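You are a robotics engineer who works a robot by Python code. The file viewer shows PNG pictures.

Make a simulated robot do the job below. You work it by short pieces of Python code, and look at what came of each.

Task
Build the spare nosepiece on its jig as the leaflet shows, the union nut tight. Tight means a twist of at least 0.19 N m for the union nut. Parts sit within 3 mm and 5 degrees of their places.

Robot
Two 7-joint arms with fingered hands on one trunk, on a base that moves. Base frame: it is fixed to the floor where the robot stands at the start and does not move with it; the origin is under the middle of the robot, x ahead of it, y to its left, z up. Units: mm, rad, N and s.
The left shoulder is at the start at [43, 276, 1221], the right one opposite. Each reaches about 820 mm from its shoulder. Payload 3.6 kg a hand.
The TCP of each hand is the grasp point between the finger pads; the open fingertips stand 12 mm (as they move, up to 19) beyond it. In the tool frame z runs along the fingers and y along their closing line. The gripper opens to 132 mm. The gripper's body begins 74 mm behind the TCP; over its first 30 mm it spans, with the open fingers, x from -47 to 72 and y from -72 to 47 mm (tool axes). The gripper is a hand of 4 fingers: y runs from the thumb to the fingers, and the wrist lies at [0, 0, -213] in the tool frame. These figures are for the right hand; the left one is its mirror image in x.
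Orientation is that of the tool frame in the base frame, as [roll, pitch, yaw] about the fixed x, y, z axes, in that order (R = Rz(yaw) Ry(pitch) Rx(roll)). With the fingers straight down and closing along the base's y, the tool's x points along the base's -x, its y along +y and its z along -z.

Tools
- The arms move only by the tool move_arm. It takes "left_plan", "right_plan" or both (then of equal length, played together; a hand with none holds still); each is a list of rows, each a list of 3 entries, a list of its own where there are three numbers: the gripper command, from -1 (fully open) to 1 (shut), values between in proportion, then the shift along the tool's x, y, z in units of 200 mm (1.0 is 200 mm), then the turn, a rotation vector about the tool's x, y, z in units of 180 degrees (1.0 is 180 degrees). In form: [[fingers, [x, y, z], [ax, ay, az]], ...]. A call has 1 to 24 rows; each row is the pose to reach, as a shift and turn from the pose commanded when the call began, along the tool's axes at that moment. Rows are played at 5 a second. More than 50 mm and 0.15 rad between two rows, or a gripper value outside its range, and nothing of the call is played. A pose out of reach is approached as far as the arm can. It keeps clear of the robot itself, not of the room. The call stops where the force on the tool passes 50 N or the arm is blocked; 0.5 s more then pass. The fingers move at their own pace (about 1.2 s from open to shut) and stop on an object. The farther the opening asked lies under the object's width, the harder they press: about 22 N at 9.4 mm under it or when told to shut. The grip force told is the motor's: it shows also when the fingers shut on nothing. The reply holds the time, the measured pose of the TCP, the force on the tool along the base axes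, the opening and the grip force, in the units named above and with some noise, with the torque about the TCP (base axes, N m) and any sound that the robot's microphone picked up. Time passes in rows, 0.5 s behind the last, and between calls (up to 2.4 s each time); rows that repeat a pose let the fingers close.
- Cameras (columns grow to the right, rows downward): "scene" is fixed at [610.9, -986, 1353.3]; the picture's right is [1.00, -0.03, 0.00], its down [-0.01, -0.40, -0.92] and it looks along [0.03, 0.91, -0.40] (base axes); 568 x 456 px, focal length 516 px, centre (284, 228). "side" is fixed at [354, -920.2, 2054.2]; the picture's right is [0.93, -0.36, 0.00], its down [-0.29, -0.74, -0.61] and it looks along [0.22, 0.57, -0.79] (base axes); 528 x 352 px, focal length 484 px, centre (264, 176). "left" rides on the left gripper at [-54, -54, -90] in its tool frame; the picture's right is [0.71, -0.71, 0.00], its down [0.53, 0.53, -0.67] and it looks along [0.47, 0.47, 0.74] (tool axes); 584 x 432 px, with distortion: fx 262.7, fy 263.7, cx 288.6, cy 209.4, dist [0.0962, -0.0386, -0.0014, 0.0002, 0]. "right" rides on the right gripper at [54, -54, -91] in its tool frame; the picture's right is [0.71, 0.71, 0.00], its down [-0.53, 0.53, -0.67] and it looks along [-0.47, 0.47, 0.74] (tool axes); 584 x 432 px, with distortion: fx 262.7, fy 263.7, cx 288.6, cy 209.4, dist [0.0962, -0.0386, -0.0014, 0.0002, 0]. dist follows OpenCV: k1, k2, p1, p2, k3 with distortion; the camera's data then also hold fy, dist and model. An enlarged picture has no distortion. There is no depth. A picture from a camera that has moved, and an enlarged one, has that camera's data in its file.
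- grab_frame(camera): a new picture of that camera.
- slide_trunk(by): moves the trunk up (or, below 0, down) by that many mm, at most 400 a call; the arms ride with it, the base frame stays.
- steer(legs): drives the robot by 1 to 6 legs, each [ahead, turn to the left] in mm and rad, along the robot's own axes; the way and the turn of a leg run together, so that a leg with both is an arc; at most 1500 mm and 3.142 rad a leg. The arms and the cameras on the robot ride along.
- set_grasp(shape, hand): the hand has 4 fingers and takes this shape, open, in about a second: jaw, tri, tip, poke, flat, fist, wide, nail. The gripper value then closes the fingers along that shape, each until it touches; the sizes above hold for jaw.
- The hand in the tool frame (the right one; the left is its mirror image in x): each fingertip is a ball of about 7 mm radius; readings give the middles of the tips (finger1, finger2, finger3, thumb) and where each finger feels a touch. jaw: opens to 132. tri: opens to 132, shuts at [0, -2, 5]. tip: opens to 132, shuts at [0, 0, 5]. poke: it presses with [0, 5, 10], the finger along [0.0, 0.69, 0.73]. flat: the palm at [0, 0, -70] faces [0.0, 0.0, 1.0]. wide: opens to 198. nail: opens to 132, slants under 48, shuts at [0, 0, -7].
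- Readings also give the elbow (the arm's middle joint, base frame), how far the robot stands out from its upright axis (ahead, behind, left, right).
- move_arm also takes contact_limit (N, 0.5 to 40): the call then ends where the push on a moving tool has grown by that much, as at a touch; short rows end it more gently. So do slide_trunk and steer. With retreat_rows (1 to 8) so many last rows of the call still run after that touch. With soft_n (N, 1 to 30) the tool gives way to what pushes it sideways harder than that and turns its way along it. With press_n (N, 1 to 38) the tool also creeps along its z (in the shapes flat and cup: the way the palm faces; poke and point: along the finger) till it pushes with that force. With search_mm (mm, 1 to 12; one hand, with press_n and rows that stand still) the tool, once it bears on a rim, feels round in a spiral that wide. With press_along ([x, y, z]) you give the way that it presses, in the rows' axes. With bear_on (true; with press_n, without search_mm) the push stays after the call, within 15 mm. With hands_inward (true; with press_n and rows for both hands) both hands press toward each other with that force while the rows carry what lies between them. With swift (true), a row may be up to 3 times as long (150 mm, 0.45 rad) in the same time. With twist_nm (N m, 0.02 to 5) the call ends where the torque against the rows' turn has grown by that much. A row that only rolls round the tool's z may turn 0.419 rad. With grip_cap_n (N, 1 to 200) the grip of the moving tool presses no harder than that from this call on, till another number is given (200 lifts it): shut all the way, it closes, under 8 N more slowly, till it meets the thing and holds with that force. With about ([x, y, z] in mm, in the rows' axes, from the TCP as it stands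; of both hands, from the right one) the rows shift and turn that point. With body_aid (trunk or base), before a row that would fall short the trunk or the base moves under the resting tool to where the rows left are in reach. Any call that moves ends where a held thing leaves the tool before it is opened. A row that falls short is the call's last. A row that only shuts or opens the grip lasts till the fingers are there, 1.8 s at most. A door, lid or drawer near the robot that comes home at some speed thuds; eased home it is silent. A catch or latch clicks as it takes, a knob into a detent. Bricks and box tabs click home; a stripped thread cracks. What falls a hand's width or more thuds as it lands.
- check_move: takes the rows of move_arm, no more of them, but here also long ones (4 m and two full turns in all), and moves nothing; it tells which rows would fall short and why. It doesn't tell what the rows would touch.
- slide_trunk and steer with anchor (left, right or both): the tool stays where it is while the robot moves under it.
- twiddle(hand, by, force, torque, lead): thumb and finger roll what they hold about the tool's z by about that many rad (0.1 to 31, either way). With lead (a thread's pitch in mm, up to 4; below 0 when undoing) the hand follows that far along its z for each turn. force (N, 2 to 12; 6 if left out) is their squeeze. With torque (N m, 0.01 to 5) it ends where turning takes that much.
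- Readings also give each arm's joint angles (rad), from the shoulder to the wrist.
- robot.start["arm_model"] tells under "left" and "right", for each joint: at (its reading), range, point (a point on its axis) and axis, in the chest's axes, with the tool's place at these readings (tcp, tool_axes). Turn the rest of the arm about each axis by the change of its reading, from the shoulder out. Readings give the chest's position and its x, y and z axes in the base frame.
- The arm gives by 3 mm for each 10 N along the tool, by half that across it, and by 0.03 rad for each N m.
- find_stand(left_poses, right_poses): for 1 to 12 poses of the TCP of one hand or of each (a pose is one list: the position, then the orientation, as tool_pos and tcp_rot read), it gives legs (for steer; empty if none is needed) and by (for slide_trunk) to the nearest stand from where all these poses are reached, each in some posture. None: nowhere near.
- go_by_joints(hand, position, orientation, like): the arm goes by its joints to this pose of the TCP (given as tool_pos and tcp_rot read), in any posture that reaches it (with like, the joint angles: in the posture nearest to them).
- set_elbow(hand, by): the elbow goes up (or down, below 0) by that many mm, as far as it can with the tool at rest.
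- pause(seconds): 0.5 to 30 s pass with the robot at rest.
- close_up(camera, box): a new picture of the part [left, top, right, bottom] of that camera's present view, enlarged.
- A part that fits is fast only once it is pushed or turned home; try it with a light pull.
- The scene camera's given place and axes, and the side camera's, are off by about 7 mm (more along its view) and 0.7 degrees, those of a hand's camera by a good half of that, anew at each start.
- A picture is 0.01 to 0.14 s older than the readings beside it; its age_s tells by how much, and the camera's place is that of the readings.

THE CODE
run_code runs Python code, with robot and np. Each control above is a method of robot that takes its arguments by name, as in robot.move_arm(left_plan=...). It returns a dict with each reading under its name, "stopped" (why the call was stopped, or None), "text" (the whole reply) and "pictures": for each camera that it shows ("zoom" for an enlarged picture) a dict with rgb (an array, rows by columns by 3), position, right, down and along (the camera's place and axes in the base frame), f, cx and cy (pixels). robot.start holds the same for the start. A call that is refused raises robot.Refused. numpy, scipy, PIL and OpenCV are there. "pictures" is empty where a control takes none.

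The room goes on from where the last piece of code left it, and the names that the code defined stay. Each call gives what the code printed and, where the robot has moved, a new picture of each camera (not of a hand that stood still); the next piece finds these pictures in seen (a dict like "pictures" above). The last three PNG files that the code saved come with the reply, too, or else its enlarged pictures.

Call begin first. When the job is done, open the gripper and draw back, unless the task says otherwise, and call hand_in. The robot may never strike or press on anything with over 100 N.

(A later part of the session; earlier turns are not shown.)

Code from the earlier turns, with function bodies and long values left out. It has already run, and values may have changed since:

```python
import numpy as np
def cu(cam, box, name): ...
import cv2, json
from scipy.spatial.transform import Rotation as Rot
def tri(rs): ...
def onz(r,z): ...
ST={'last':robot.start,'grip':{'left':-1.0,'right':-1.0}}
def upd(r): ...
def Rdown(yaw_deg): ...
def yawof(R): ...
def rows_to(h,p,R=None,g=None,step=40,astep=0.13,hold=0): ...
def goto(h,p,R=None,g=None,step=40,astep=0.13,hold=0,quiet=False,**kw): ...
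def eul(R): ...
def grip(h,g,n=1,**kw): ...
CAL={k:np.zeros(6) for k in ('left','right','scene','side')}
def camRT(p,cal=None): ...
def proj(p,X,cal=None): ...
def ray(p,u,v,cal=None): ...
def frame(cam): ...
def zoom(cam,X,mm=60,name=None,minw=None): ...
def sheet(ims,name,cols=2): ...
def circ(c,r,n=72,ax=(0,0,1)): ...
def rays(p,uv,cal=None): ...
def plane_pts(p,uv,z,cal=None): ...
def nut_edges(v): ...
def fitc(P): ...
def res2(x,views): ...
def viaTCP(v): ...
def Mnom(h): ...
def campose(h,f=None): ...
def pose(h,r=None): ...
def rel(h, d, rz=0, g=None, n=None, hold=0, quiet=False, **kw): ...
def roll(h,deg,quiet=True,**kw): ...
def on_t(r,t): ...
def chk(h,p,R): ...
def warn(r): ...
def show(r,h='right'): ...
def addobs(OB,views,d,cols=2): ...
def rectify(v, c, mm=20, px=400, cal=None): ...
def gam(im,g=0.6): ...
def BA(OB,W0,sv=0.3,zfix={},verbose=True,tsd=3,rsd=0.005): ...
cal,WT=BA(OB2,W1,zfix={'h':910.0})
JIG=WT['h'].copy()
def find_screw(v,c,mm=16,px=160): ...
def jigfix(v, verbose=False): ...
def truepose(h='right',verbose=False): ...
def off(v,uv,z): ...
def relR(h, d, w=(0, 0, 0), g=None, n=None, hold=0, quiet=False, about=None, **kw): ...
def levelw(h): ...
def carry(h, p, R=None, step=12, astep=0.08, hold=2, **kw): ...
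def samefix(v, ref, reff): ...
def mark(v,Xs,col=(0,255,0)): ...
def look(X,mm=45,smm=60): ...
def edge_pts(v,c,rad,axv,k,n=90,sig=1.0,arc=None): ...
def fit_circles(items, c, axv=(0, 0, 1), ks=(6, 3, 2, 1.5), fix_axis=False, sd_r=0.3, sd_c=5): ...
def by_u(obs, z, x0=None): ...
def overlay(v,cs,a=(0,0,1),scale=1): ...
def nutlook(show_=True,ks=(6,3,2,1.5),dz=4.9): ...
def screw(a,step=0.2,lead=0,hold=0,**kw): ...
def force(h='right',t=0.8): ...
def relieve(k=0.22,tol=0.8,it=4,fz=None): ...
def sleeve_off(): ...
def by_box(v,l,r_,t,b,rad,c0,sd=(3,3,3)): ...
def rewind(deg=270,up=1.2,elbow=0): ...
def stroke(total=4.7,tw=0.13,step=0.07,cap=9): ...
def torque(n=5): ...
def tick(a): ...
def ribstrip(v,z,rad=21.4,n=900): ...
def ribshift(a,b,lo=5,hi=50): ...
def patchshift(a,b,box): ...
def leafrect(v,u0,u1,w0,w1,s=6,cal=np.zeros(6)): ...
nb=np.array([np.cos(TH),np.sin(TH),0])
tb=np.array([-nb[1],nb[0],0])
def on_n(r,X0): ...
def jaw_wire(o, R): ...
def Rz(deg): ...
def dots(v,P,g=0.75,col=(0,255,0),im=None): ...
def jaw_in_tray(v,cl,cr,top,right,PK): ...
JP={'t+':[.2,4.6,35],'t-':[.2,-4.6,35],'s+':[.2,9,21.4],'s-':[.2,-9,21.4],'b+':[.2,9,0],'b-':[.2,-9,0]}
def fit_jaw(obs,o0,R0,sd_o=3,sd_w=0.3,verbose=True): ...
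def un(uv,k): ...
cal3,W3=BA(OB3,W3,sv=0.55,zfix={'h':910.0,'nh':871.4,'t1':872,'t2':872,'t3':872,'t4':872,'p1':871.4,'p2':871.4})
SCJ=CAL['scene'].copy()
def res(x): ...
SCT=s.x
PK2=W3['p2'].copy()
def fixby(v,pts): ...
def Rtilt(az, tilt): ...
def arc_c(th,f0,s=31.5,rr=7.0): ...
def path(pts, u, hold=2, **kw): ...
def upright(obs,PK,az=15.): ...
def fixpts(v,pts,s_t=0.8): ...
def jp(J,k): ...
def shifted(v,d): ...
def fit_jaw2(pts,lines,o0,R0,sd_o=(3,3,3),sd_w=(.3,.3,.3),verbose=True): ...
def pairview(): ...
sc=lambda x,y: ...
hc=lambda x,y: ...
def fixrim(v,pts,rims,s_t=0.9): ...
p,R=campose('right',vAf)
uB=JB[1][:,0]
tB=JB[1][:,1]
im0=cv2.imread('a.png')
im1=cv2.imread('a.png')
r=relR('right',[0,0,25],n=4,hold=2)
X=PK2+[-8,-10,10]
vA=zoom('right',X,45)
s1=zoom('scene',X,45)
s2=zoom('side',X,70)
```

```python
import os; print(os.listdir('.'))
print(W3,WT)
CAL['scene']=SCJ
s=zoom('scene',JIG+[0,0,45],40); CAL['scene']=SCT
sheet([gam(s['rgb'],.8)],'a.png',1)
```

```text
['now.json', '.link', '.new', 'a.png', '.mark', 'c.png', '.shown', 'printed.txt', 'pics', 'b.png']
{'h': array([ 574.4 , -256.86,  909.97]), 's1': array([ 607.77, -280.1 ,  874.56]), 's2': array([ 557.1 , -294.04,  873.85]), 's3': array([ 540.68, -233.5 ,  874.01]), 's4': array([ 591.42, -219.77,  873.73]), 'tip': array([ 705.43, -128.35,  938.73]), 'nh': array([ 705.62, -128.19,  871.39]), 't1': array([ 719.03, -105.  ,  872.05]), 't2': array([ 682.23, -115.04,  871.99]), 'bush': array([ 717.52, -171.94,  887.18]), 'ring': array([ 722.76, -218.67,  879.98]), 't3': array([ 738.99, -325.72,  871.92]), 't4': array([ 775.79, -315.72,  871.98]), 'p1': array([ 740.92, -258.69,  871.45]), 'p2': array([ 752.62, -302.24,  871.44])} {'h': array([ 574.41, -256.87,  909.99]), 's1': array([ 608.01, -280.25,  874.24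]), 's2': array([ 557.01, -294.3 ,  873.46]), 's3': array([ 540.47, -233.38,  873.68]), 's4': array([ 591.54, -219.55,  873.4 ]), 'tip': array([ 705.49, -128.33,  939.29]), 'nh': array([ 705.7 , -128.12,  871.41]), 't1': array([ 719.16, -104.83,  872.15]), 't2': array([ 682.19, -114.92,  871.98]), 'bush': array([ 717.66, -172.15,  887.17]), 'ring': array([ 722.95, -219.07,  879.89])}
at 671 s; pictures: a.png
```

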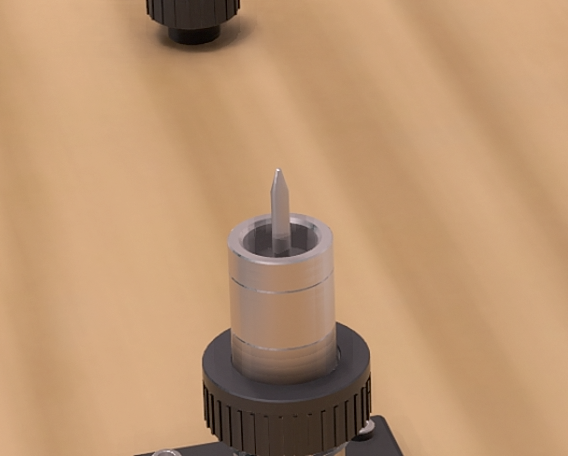

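```python
print(uB,tB,JP)
r=carry('right',[715,-305,975],Rdown(275),step=25)
r=roll('right',-175,quiet=False)
def Rwedge(az,tilt=9.):
    u=np.array([np.cos(np.radians(az)),np.sin(np.radians(az)),0]); t=np.cross([0,0,1],u)
    return Rot.from_rotvec(-t*np.radians(tilt)).as_matrix()@Rdown(az+90)
RB=Rwedge(9.9); print(RB.round(2))
oB=PK2*[1,1,0]+[0,0,865.4]+0.8*uB
midB=oB+3.3*uB+[0,0,31]
tcpB=midB-5*RB[:,2]; print(tcpB)
r=carry('right',tcpB+[0,0,25],RB,step=20); print(r['right_elbow'])
X=PK2+[0,0,15]
vA=zoom('right',X,40); s1=zoom('scene',X,45)
sheet([dots(vA,jaw_wire(oB,Rz(9.9))),dots(s1,jaw_wire(oB,Rz(9.9)))],'a.png',2)
```

```text
[ 0.98  0.17 -0.01] [-0.17  0.98  0.01] {'t+': [0.2, 4.6, 35], 't-': [0.2, -4.6, 35], 's+': [0.2, 9, 21.4], 's-': [0.2, -9, 21.4], 'b+': [0.2, 9, 0], 'b-': [0.2, -9, 0]}
t=671.8 stop=None p=[ 715.04 -303.29  973.95] yaw=-85.1 z=[-0.005, -0.003, -1.0] F=[-0.24, 0.19, 0.28] T=[0.01, 0.02, -0.01] w=18.6 gf=0.0
t=674.4 stop=None p=[ 716.59 -303.9   974.65] yaw=99.8 z=[-0.007, -0.007, -1.0] F=[-0.1, -0.4, 0.6] T=[0.0, 0.04, -0.01] w=18.6 gf=0.0
[[ 0.17 -0.97  0.15]
 [-0.99 -0.17  0.03]
 [-0.   -0.16 -0.99]]
[ 755.89 -301.67  901.29]
t=675.9 stop=None p=[ 756.11 -302.97  924.08] yaw=99.9 z=[0.158, 0.032, -0.987] F=[0.23, -0.21, 0.14] T=[0.03, -0.01, 0.0] w=18.6 gf=0.1
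[629.9, -525.2, 1304.6]
at 676 s; pictures: scene, right, side, a.png
```

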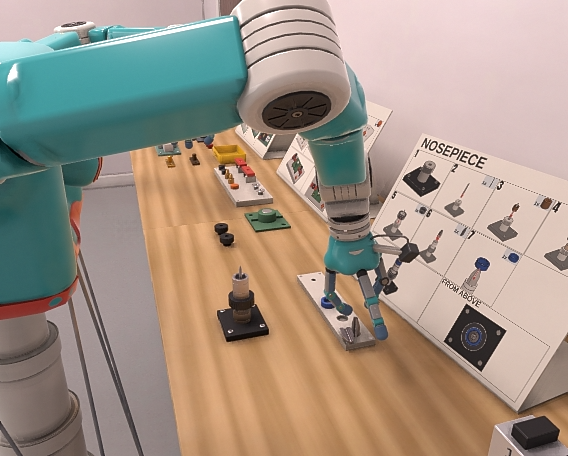

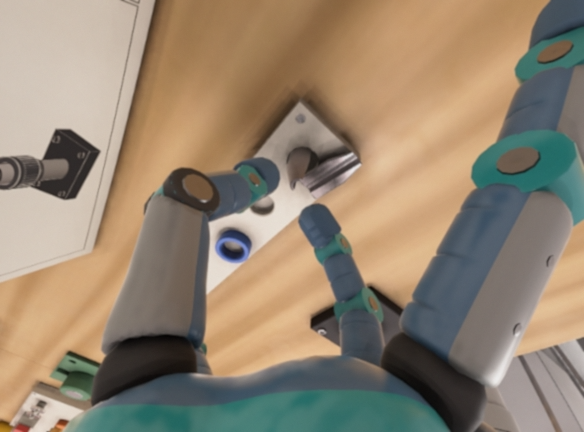

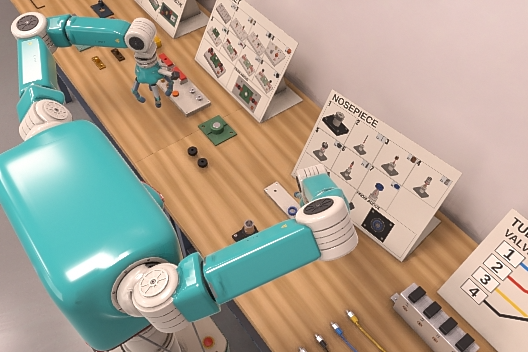

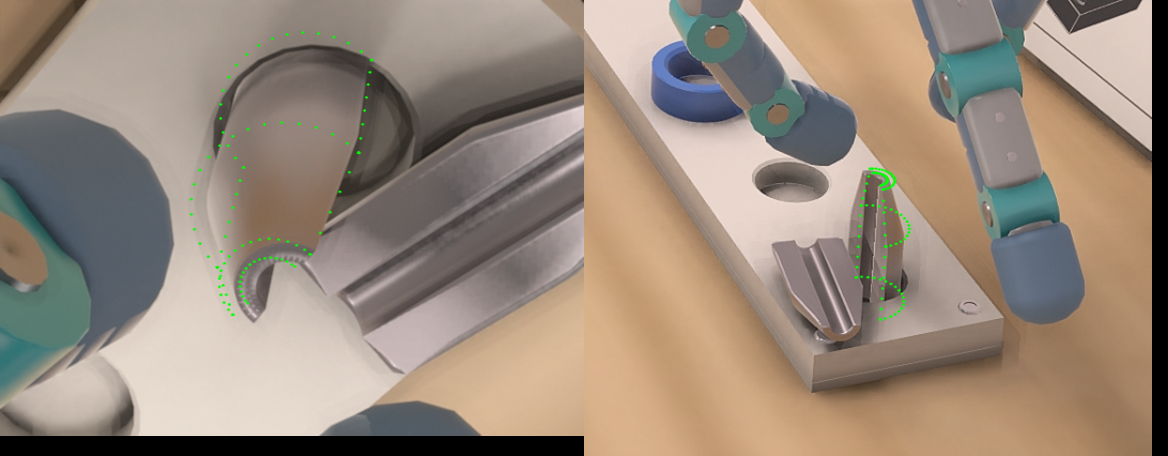

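```python
vA=zoom('right',PK2+[0,-3,15],40); s1=zoom('scene',PK2+[0,0,18],30)
ims=[]
for v in (vA,s1):
    im=dots(v,np.vstack([circ(PK2*[1,1,0]+[0,0,871.4],10.2,40),[W3['t4']],[W3['t3']]]))
    ims.append(cv2.resize(im,None,fx=1.4,fy=1.4,interpolation=cv2.INTER_CUBIC))
sheet(ims,'a.png',2); print(ims[0].shape, campose('right',vA)[0])
```

```text
(610, 818, 3) [ 756.11 -302.97  924.08]
at 676 s; pictures: a.png
```

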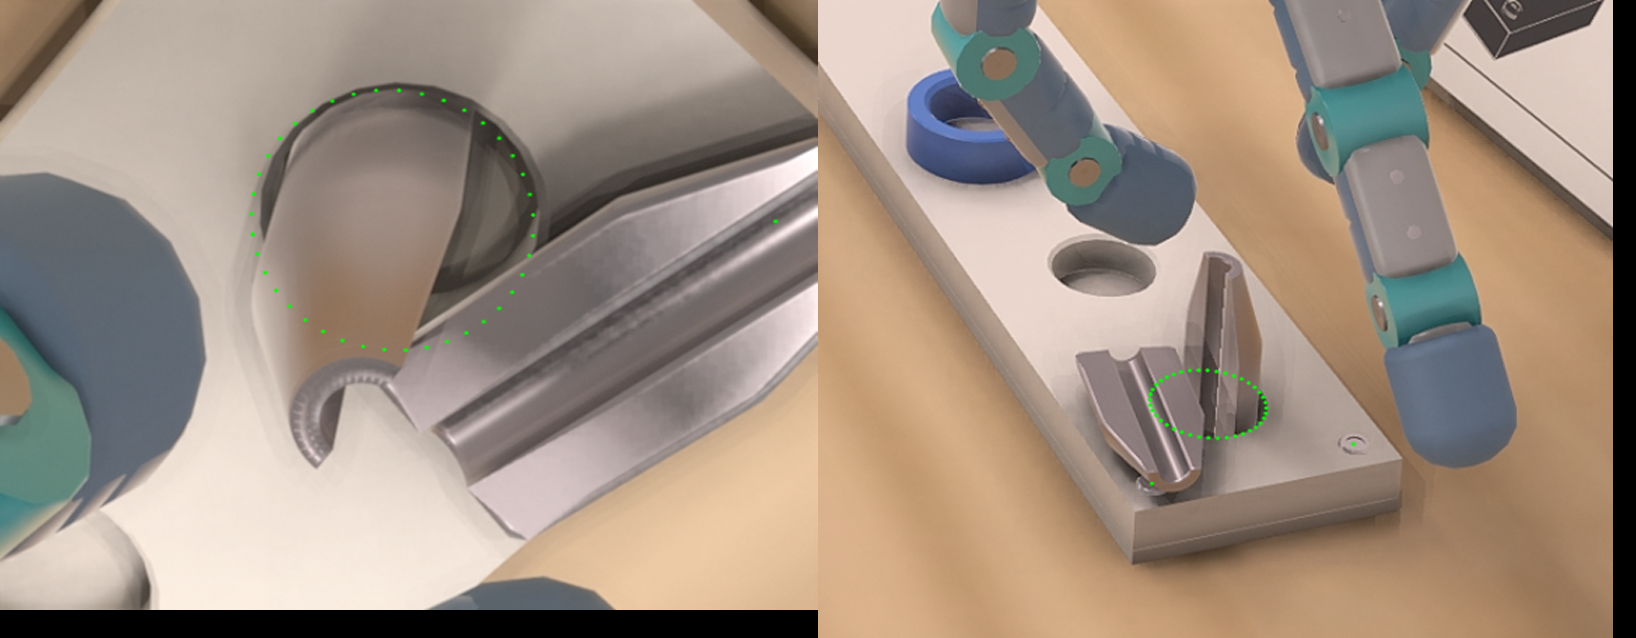

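```python
vAf=fixrim(vA,[],[(PK2*[1,1,0]+[0,0,871.4],10.2,(256/1.4,539/1.4,82/1.4,None))])
obs=[(vAf,'t+',np.array([318,468])/1.4),(vAf,'t-',np.array([402,364])/1.4),(vAf,'s-',np.array([461,210])/1.4),(s1,'t+',np.array([1206-818,253])/1.4),(s1,'t-',np.array([1228-818,281])/1.4)]
JB=upright(obs,PK2,10.)
sheet([cv2.resize(dots(v,jaw_wire(*JB)),None,fx=1.4,fy=1.4) for v in (vAf,s1)],'a.png',2)
```

```text
shift [-0.24  0.56  0.16] res [ 0.07 -0.13  0.09]
centre [ 752.48 -302.6   865.4 ] from pocket n,t -0.23 -0.3 az 21.9 res [ 0.45 -0.74  0.52 -0.3  -0.42  1.48 -0.72 -0.46  2.06 -0.85]
at 676 s; pictures: a.png
```

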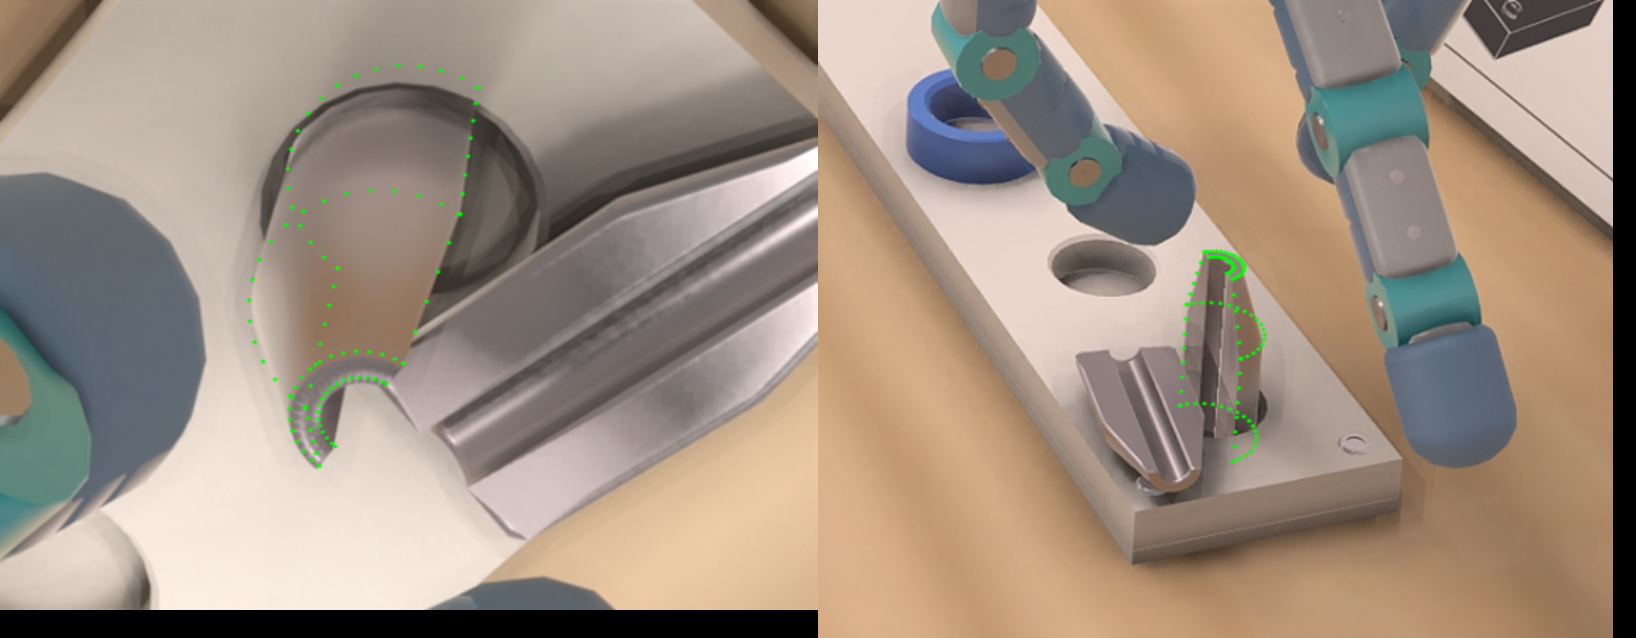

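```python
azB=16.; RB=Rwedge(azB); u_=np.array([np.cos(np.radians(azB)),np.sin(np.radians(azB)),0])
oB=np.array([752.5,-302.4,865.4])
tcpB=oB+3.3*u_+[0,0,31]-5*RB[:,2]
pn,Rn=campose('right',vAf); print(pn,tcpB)
d=tcpB-pn
r=relR('right',d*[1,1,0],w=Rot.from_matrix(RB@pose('right')[1].T).as_rotvec(),n=2,hold=1)
r=relR('right',[0,0,d[2]],n=5,hold=2,contact_limit=3)
vA=zoom('right',PK2+[0,0,24],30); s1=zoom('scene',PK2+[0,0,22],30)
p,R=pose('right'); tips=np.array(r['right_fingertips'])@R.T+p; print(tips, r['right_touch'])
sheet([cv2.resize(dots(v,np.vstack([jaw_wire(oB,Rz(azB))[57:76],np.linspace(tips[1],tips[3],12)])),None,fx=1.4,fy=1.4) for v in (vA,s1)],'a.png',2)
```

```text
[ 755.86 -302.4   924.25] [ 754.92 -301.71  901.34]
t=676.6 stop=None p=[ 754.25 -299.97  926.35] yaw=105.9 z=[0.152, 0.038, -0.988] F=[0.0, 0.9, -0.6] T=[-0.02, -0.03, 0.0] w=18.6 gf=0.0
t=678.2 stop=None p=[ 754.39 -301.57  903.33] yaw=105.9 z=[0.153, 0.038, -0.988] F=[-0.34, -0.03, 0.34] T=[0.02, 0.05, -0.01] w=18.6 gf=0.0
Traceback (most recent call last):
  File "code121", line 9, in <module>
    p,R=pose('right'); tips=np.array(r['right_fingertips'])@R.T+p; print(tips, r['right_touch'])
                                                                               ~^^^^^^^^^^^^^^^
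KeyError: 'right_touch'
at 678 s; pictures: scene, right, side, 1757_zoom.png, 1760_zoom.png
```

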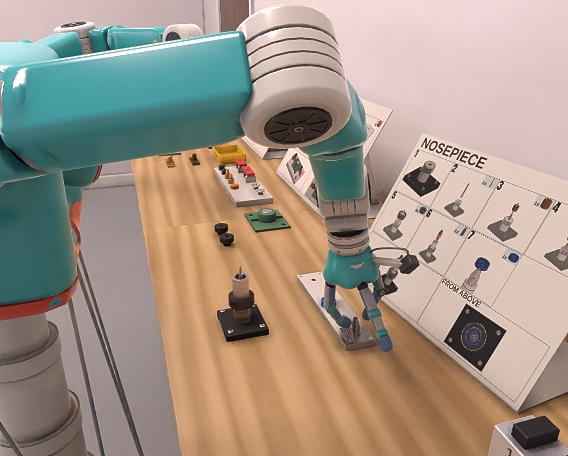

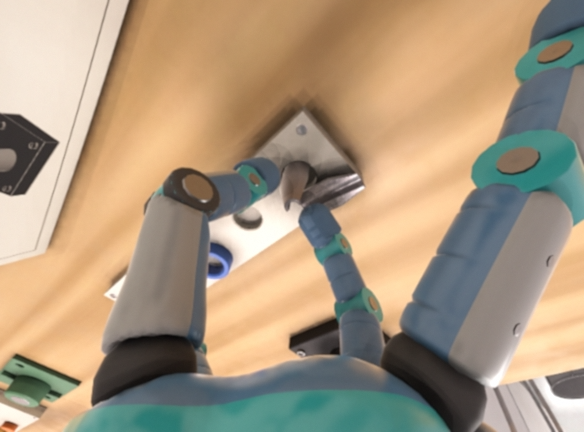

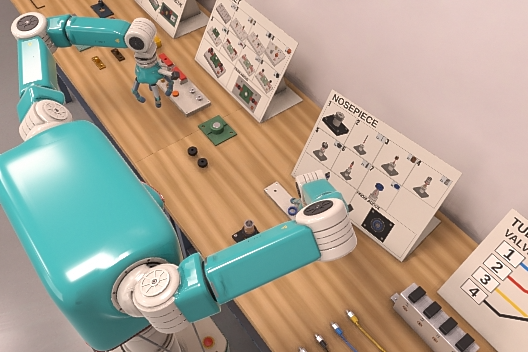

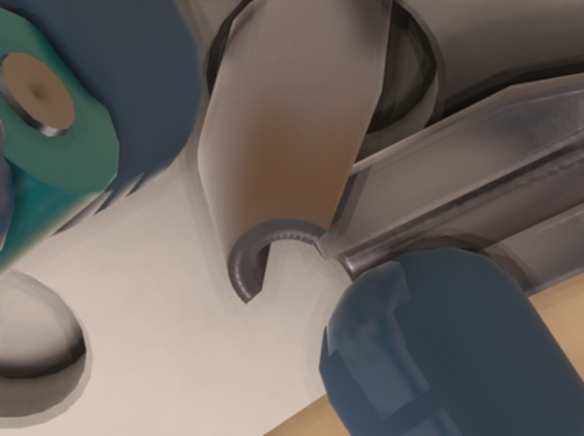

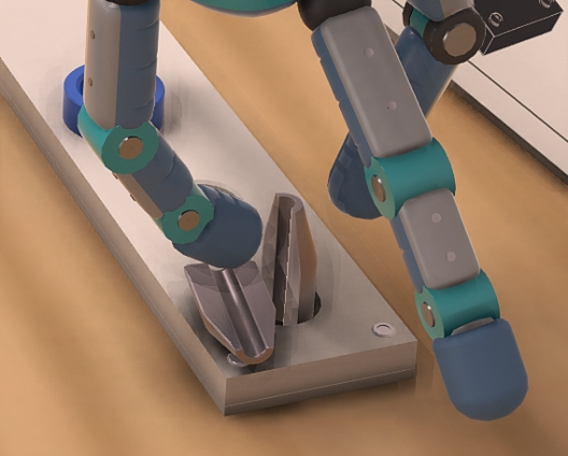

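```python
p,R=pose('right'); tips=np.array(r['right_fingertips'])@R.T+p; print(tips)
for z in (899.4,900.4,901.4):
    a=off(vA,(248,303),z)[1]; b=off(vA,(329,230),z)[1]; pc,Rc=campose('right',vA)
    print(z,'top mid in tool',Rc.T@((a+b)/2-pc),'len',np.linalg.norm(a-b),'az',np.degrees(np.arctan2(*(a-b)[1::-1]))-90)
def ballring(v,c,rad=7):
    d=c-v['position']; d=d/np.linalg.norm(d); return circ(c,rad,24,d)
sheet([cv2.resize(dots(v,np.vstack([jaw_wire(oB,Rz(azB))[38:57],ballring(v,tips[1]),ballring(v,tips[3])])),None,fx=1.4,fy=1.4) for v in (vA,s1)],'a.png',2)
```

```text
[[ 779.11 -393.67  913.63]
 [ 739.83 -305.95  895.75]
 [ 727.   -209.2   911.26]
 [ 770.32 -296.96  900.91]]
899.4 top mid in tool [-0.99  3.89  3.36] len 9.279844201627752 az 20.99478195660039
900.4 top mid in tool [-0.43  3.31  2.44] len 9.191436577750665 az 20.99478195660096
901.4 top mid in tool [0.12 2.74 1.52] len 9.103028953873443 az 20.99478195660032
at 678 s; pictures: a.png
```

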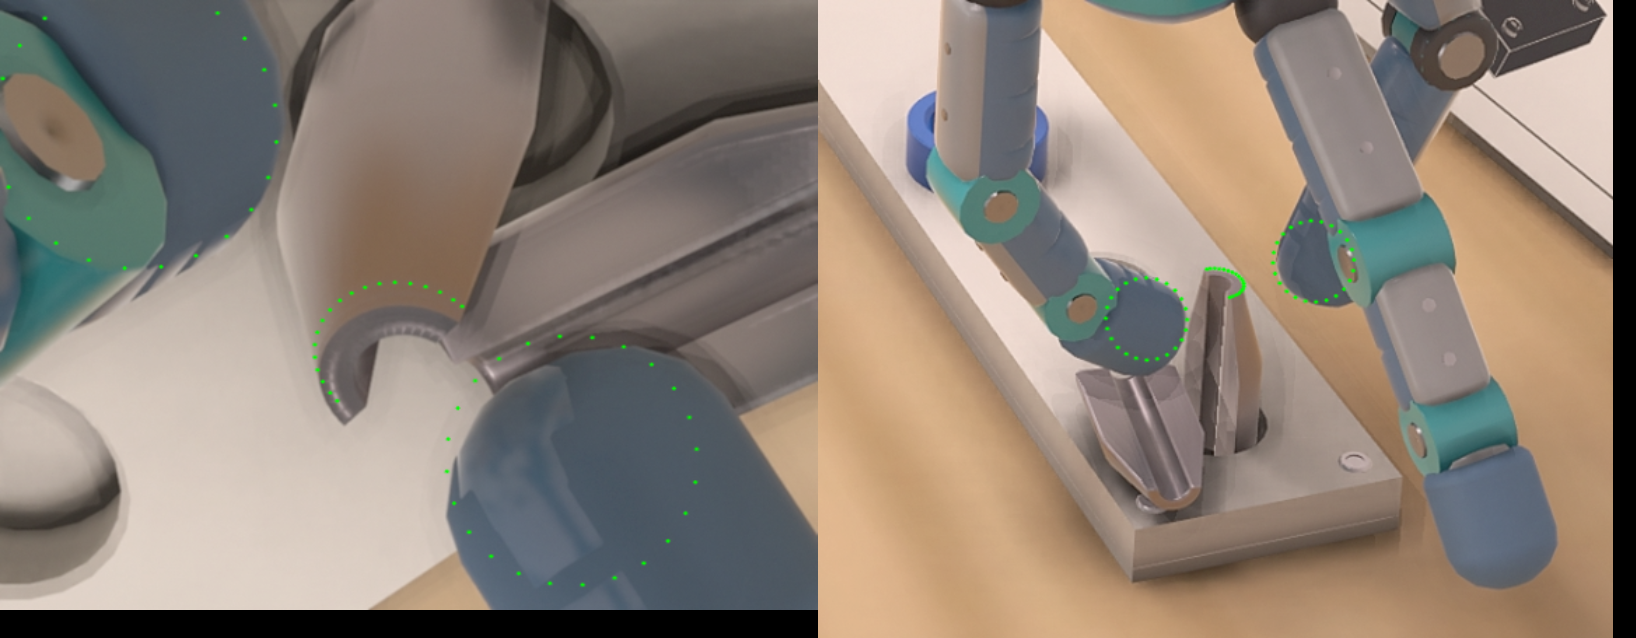

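```python
r=relR('right',[0,0,-0.4],w=[0,0,np.radians(1.5)],n=1,hold=1)
r=grip('right',1.0,8,grip_cap_n=6); show(r,'right'); print(r.get('right_touch'),r['right_fingertips'])
vA=zoom('right',PK2+[0,0,20],36); s1=zoom('scene',PK2+[0,0,22],30)
sheet([cv2.resize(gam(v['rgb'],.8),None,fx=1.4,fy=1.4) for v in (vA,s1)],'a.png',2)
```

```text
t=678.9 stop=None p=[ 756.07 -301.11  903.48] yaw=107.7 z=[0.15, 0.042, -0.988] F=[0.3, -0.2, -0.9] T=[-0.03, 0.04, 0.03] w=18.6 gf=0.0
t=681.4 stop=None p=[ 755.95 -301.12  903.29] yaw=107.7 z=[0.15, 0.042, -0.988] F=[0.06, -0.14, 0.14] T=[0.01, 0.01, -0.01] w=1.0 gf=5.9
[None, [0.1, 3.4, 4.7], None, [-0.6, -0.6, 5.9]] [[75.9, 0.1, 4.3], [0.5, 8.7, 4.8], [-75.1, 0.0, 4.4], [0.6, -4.8, 5.2]]
at 681 s; pictures: scene, right, side, a.png
```

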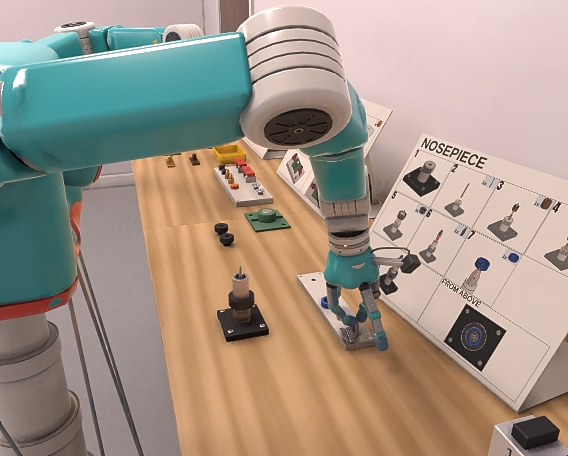

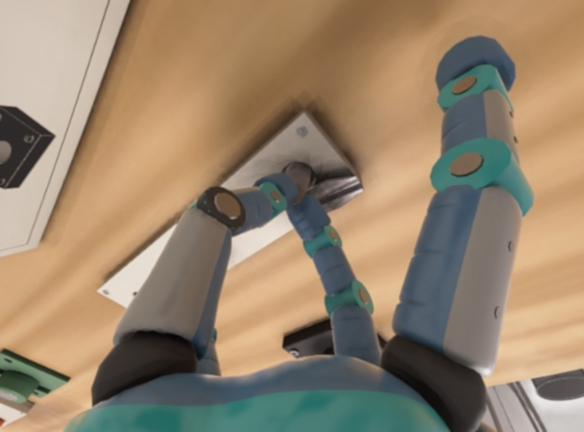

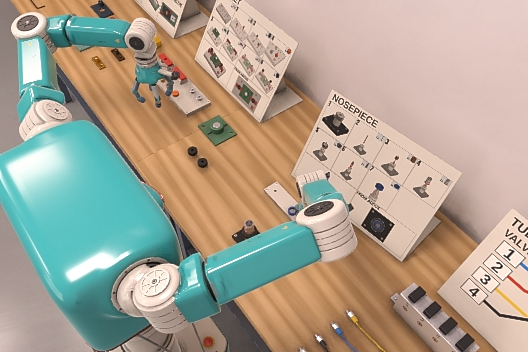

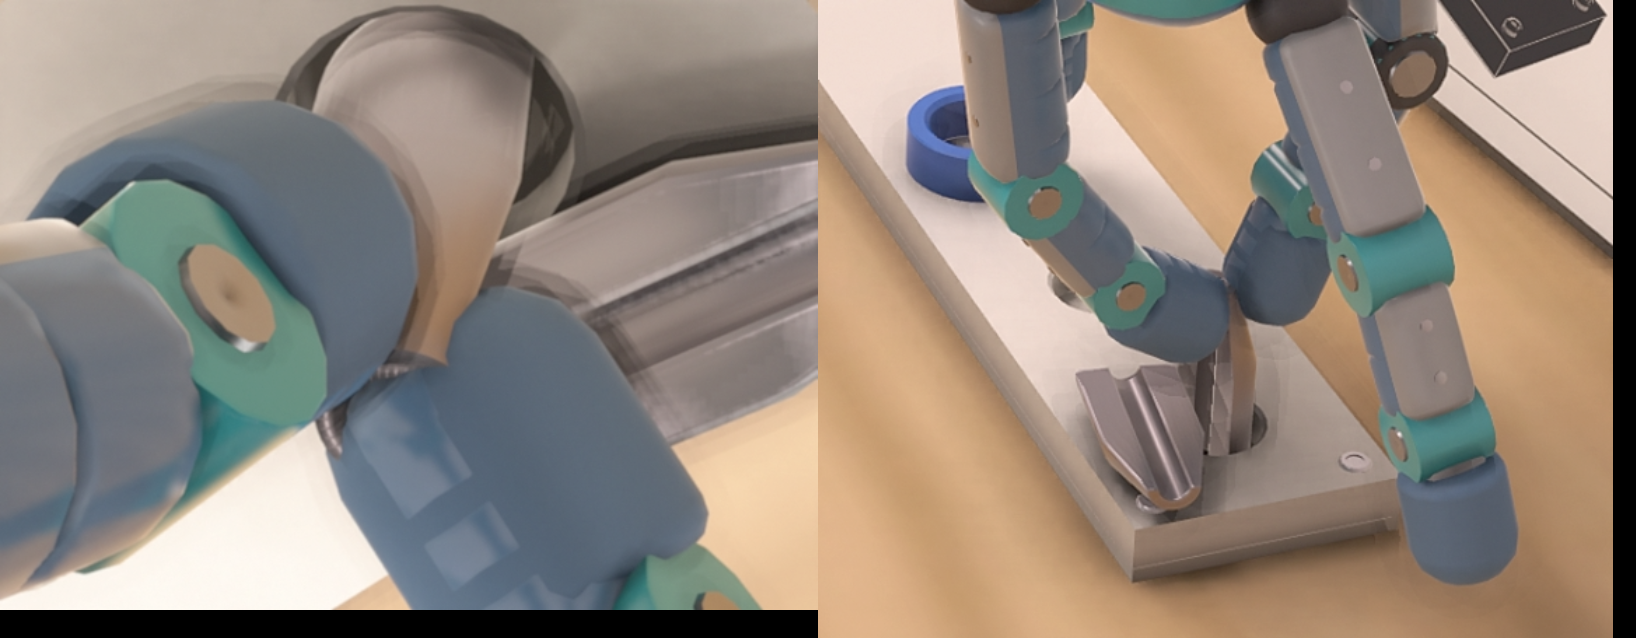

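```python
r=relR('right',[0,0,10],n=5,hold=1); print(r.get('right_touch'))
r=relR('right',[0,0,20],n=5,hold=2); print(r.get('right_touch'),r['right_fingertips'])
p,R=pose('right')
vA=zoom('right',p+[0,0,-20],36); s1=zoom('scene',p+[0,0,-20],30)
sheet([cv2.resize(gam(v['rgb'],.8),None,fx=1.4,fy=1.4) for v in (vA,s1)],'a.png',2)
```

```text
t=682.8 stop=None p=[ 756.   -301.2   914.57] yaw=107.7 z=[0.15, 0.042, -0.988] F=[0.5, -0.2, 1.1] T=[0.0, -0.01, 0.01] w=1.0 gf=6.3
[None, [0.3, 3.1, 4.2], None, [-0.2, -1.1, 5.7]]
t=684.2 stop=None p=[ 754.52 -301.44  934.09] yaw=107.7 z=[0.151, 0.042, -0.988] F=[0.28, -0.12, -0.25] T=[-0.03, 0.04, 0.04] w=1.0 gf=6.3
[None, [-0.3, 4.0, 5.2], None, [0.0, -0.6, 5.8]] [[75.9, 0.1, 4.3], [0.5, 8.7, 4.8], [-75.1, 0.0, 4.4], [0.6, -4.8, 5.2]]
at 684 s; pictures: scene, right, side, a.png
```

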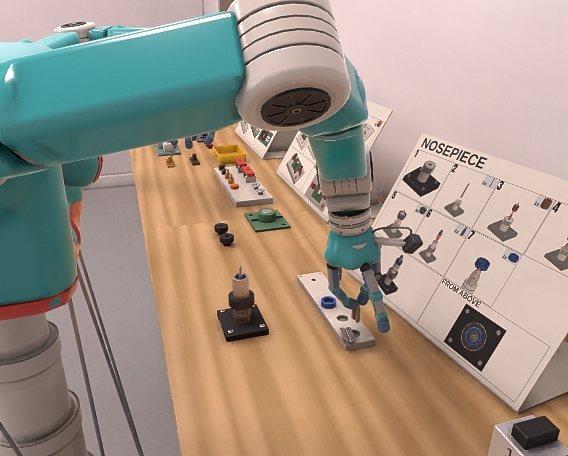

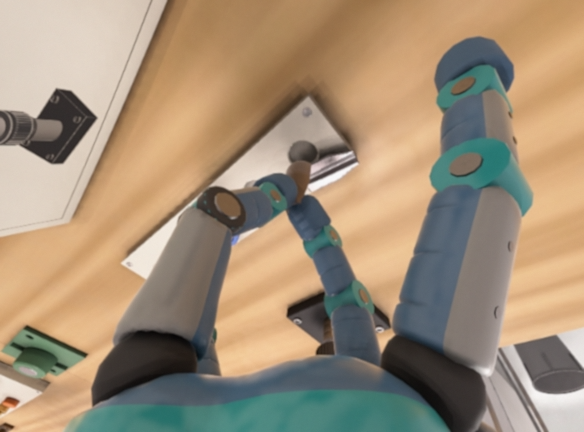

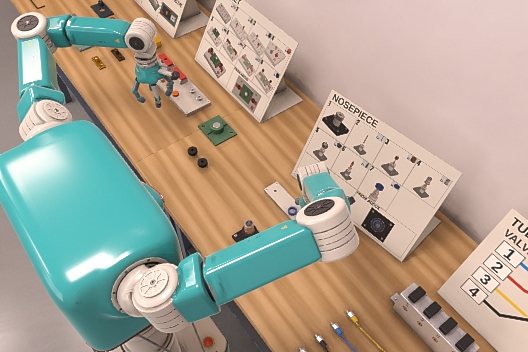

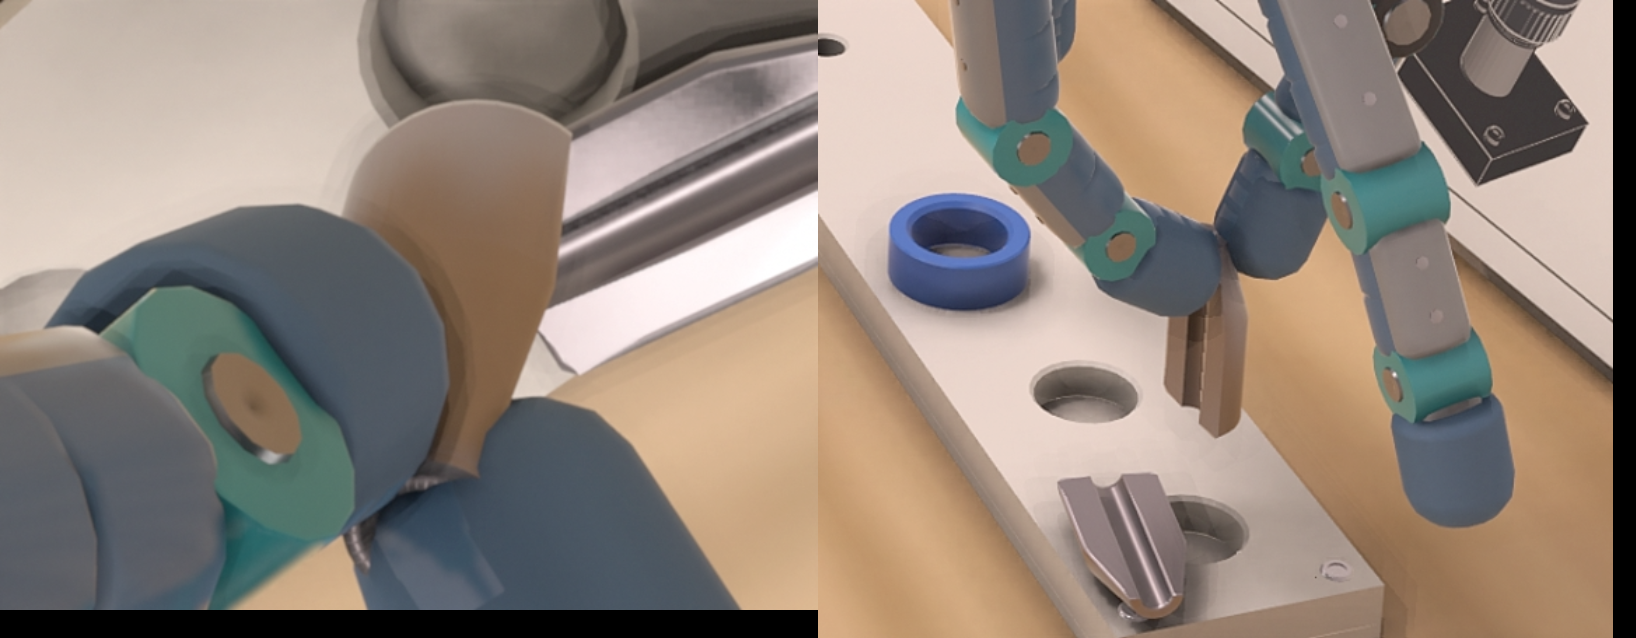

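```python
k=1/1.4
pts=[(vA,'b-',np.array([572,134])*k),(vA,'s-',np.array([556,280])*k),(vA,'t-',np.array([479,477])*k),(vA,'t+',np.array([368,571])*k),
     (s1,'b-',np.array([1216-818,437])*k),(s1,'b+',np.array([1165-818,392])*k)]
lines=[(s1,'b+','s+',np.array([1169-818,320])*k)]
pc,Rc=campose('right',vA)
JBh=fit_jaw2(pts,lines,pc+[-3,0,-36],Rz(18))
JBt=(Rc.T@(JBh[0]-pc),Rc.T@JBh[1]); print(JBt[0],JBt[1].round(3), 'top',JBt[0]+35*JBt[1][:,2])
sheet([cv2.resize(dots(v,jaw_wire(*JBh)),None,fx=1.4,fy=1.4) for v in (vA,s1)],'a.png',2)
```

```text
bottom [ 751.03 -302.59  896.56] tilt n,t deg [-1.17  1.4 ] az 19.4 res [ 0.6 -3.5 -0.1  2.4  0.8  0.1 -1.7 -1.2  0.1  0.1  0.7 -6.3 -2. ]
[-0.19  9.52 36.49] [[-0.03 -1.   -0.02]
 [-0.99  0.03 -0.14]
 [ 0.14  0.01 -0.99]] top [-0.86  4.7   1.83]
at 684 s; pictures: a.png
```

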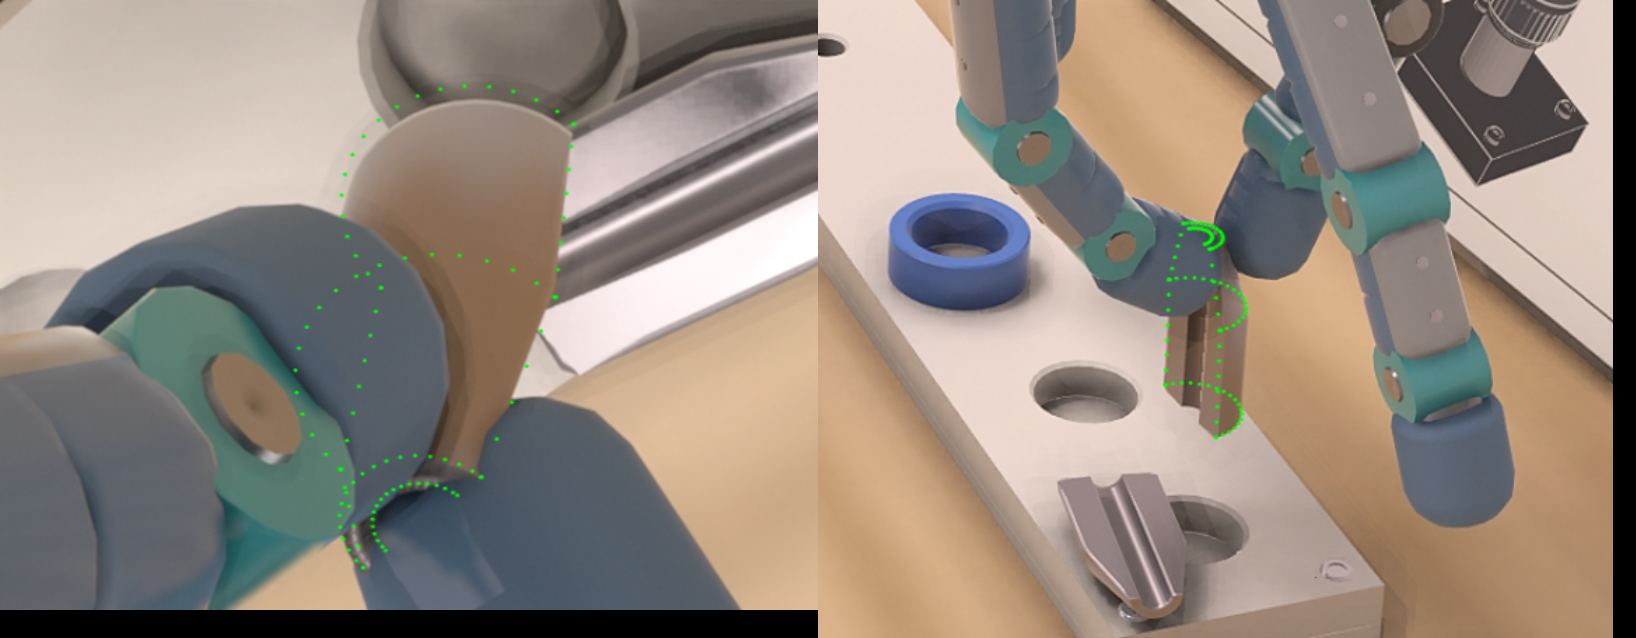

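```python
CAL['scene']=SCJ
def tcp_for(Jt,o,Rj):
    R=Rj@Jt[1].T; return np.array(o)-R@Jt[0],R
p,R=pose('right')
r=carry('right',p+[-15,0,50],step=10); print(r.get('right_touch'))
pT,RT=tcp_for(JBt,[574.4,-256.9,978]+3*tb,Rz(105.25)); print(pT,RT[:,2])
r=carry('right',[670,-275,1020],Rz(43)@R,step=12,astep=0.08); print(r.get('right_touch'))
r=carry('right',pT,RT,step=12,astep=0.08); print(r.get('right_touch'),r['right_elbow'],r['right_fingertips'])
vA,s1=look(JIG+[0,0,66],45,45)
pc,Rc=campose('right',vA); Jn=(pc+Rc@JBt[0],Rc@JBt[1]); print(Jn[0])
sheet([cv2.resize(dots(v,np.vstack([jaw_wire(*Jn),circ([574.4,-256.9,952.7],12.9,30),[[574.4,-256.9,971.5]]])),None,fx=1.4,fy=1.4) for v in (vA,s1)],'a.png',2)
```

```text
t=686.3 stop=None p=[ 740.   -301.85  982.23] yaw=107.7 z=[0.15, 0.043, -0.988] F=[0.06, -0.29, 0.08] T=[-0.01, 0.03, 0.01] w=1.0 gf=6.0
[None, [-0.1, 4.3, 5.0], None, [0.4, -1.0, 6.5]]
[ 573.47 -249.51 1015.44] [-0.05  0.13 -0.99]
t=689.8 stop=None p=[ 671.14 -275.23 1020.43] yaw=150.4 z=[0.078, 0.134, -0.988] F=[0.2, -0.27, -0.64] T=[-0.01, 0.0, -0.04] w=1.0 gf=6.0
[None, [0.7, 3.6, 4.8], None, [-0.2, -0.1, 6.4]]
t=693.3 stop=None p=[ 571.77 -248.37 1015.55] yaw=-166.4 z=[-0.046, 0.134, -0.99] F=[0.07, -0.11, -0.24] T=[0.0, -0.01, -0.01] w=1.0 gf=6.2
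[None, [0.3, 3.0, 5.1], None, [0.1, -1.0, 6.4]] [619.2, -534.5, 1352.8] [[75.9, 0.1, 4.3], [0.5, 8.7, 4.8], [-75.1, 0.0, 4.4], [0.6, -4.8, 5.2]]
screws 3 rms 0.16 shift [ 0.11  0.31 -0.18]
[ 572.22 -252.33  977.89]
at 693 s; pictures: scene, right, side, a.png
```

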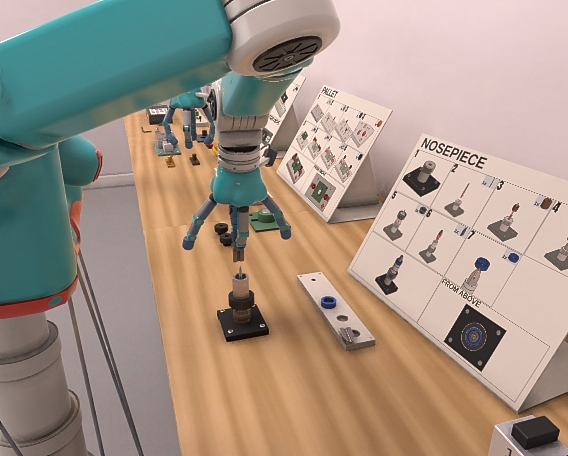

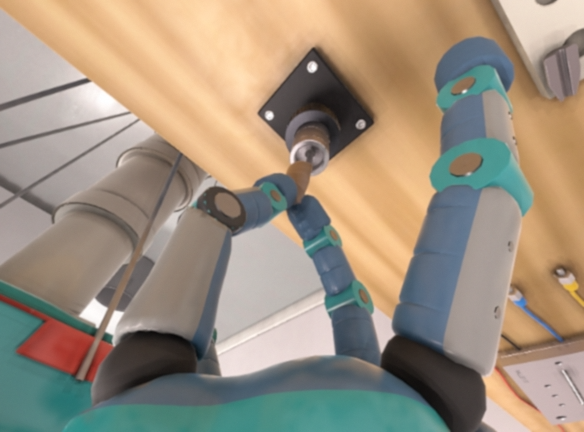

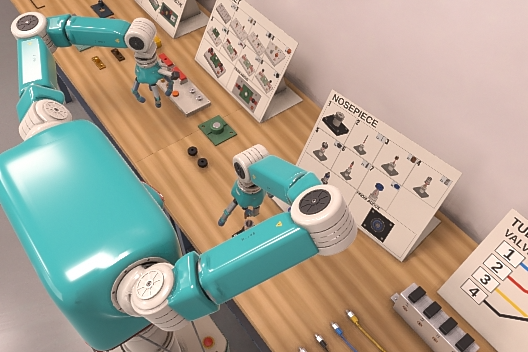

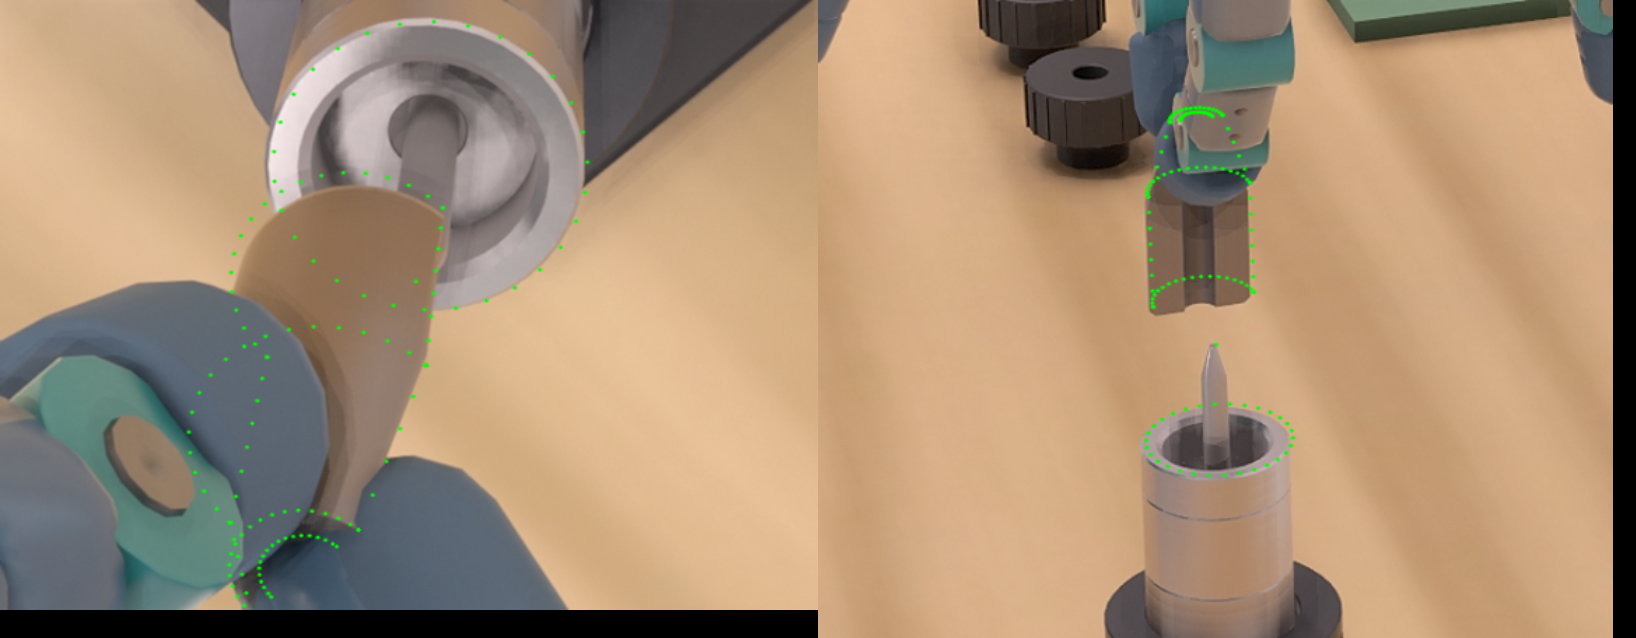

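```python
AX=np.array([574.3,-256.9,0])
def jigview(Jt,z=958,mm=32):
    vA,s1=look(AX+[0,0,z],mm,32)
    pc,Rc=campose('right',vA); Jn=(pc+Rc@Jt[0],Rc@Jt[1]); dd=Jn[0]-AX; print('foot n,t,z',(dd@nb).round(2),(dd@tb).round(2),dd[2].round(2),'tilt',np.degrees([Jn[1][:,2]@nb,Jn[1][:,2]@tb]).round(1))
    sheet([cv2.resize(gam(v['rgb'],.8),None,fx=1.4,fy=1.4,interpolation=cv2.INTER_CUBIC) for v in (vA,s1)],'a.png',2)
    return vA,s1,Jn
r=relR('right',[1.8,-2.6,0],n=2,hold=1)
r=relR('right',[0,0,-21],n=7,hold=2,contact_limit=2)
vA,s1,Jn=jigview(JBt)
```

```text
t=694.0 stop=None p=[ 572.95 -251.4  1014.37] yaw=-166.6 z=[-0.046, 0.134, -0.99] F=[-0.4, 0.3, -0.6] T=[0.01, 0.01, -0.02] w=1.0 gf=6.1
t=696.1 stop=None p=[ 574.34 -252.47  994.98] yaw=-166.4 z=[-0.046, 0.132, -0.99] F=[-0.17, 0.1, -0.38] T=[-0.03, 0.0, 0.02] w=1.0 gf=6.3
screws 3 rms 0.29 shift [-0.3   0.73 -0.58]
foot n,t,z 0.27 0.8 956.94 tilt [-0.3 -0.1]
at 696 s; pictures: scene, right, side, a.png
```

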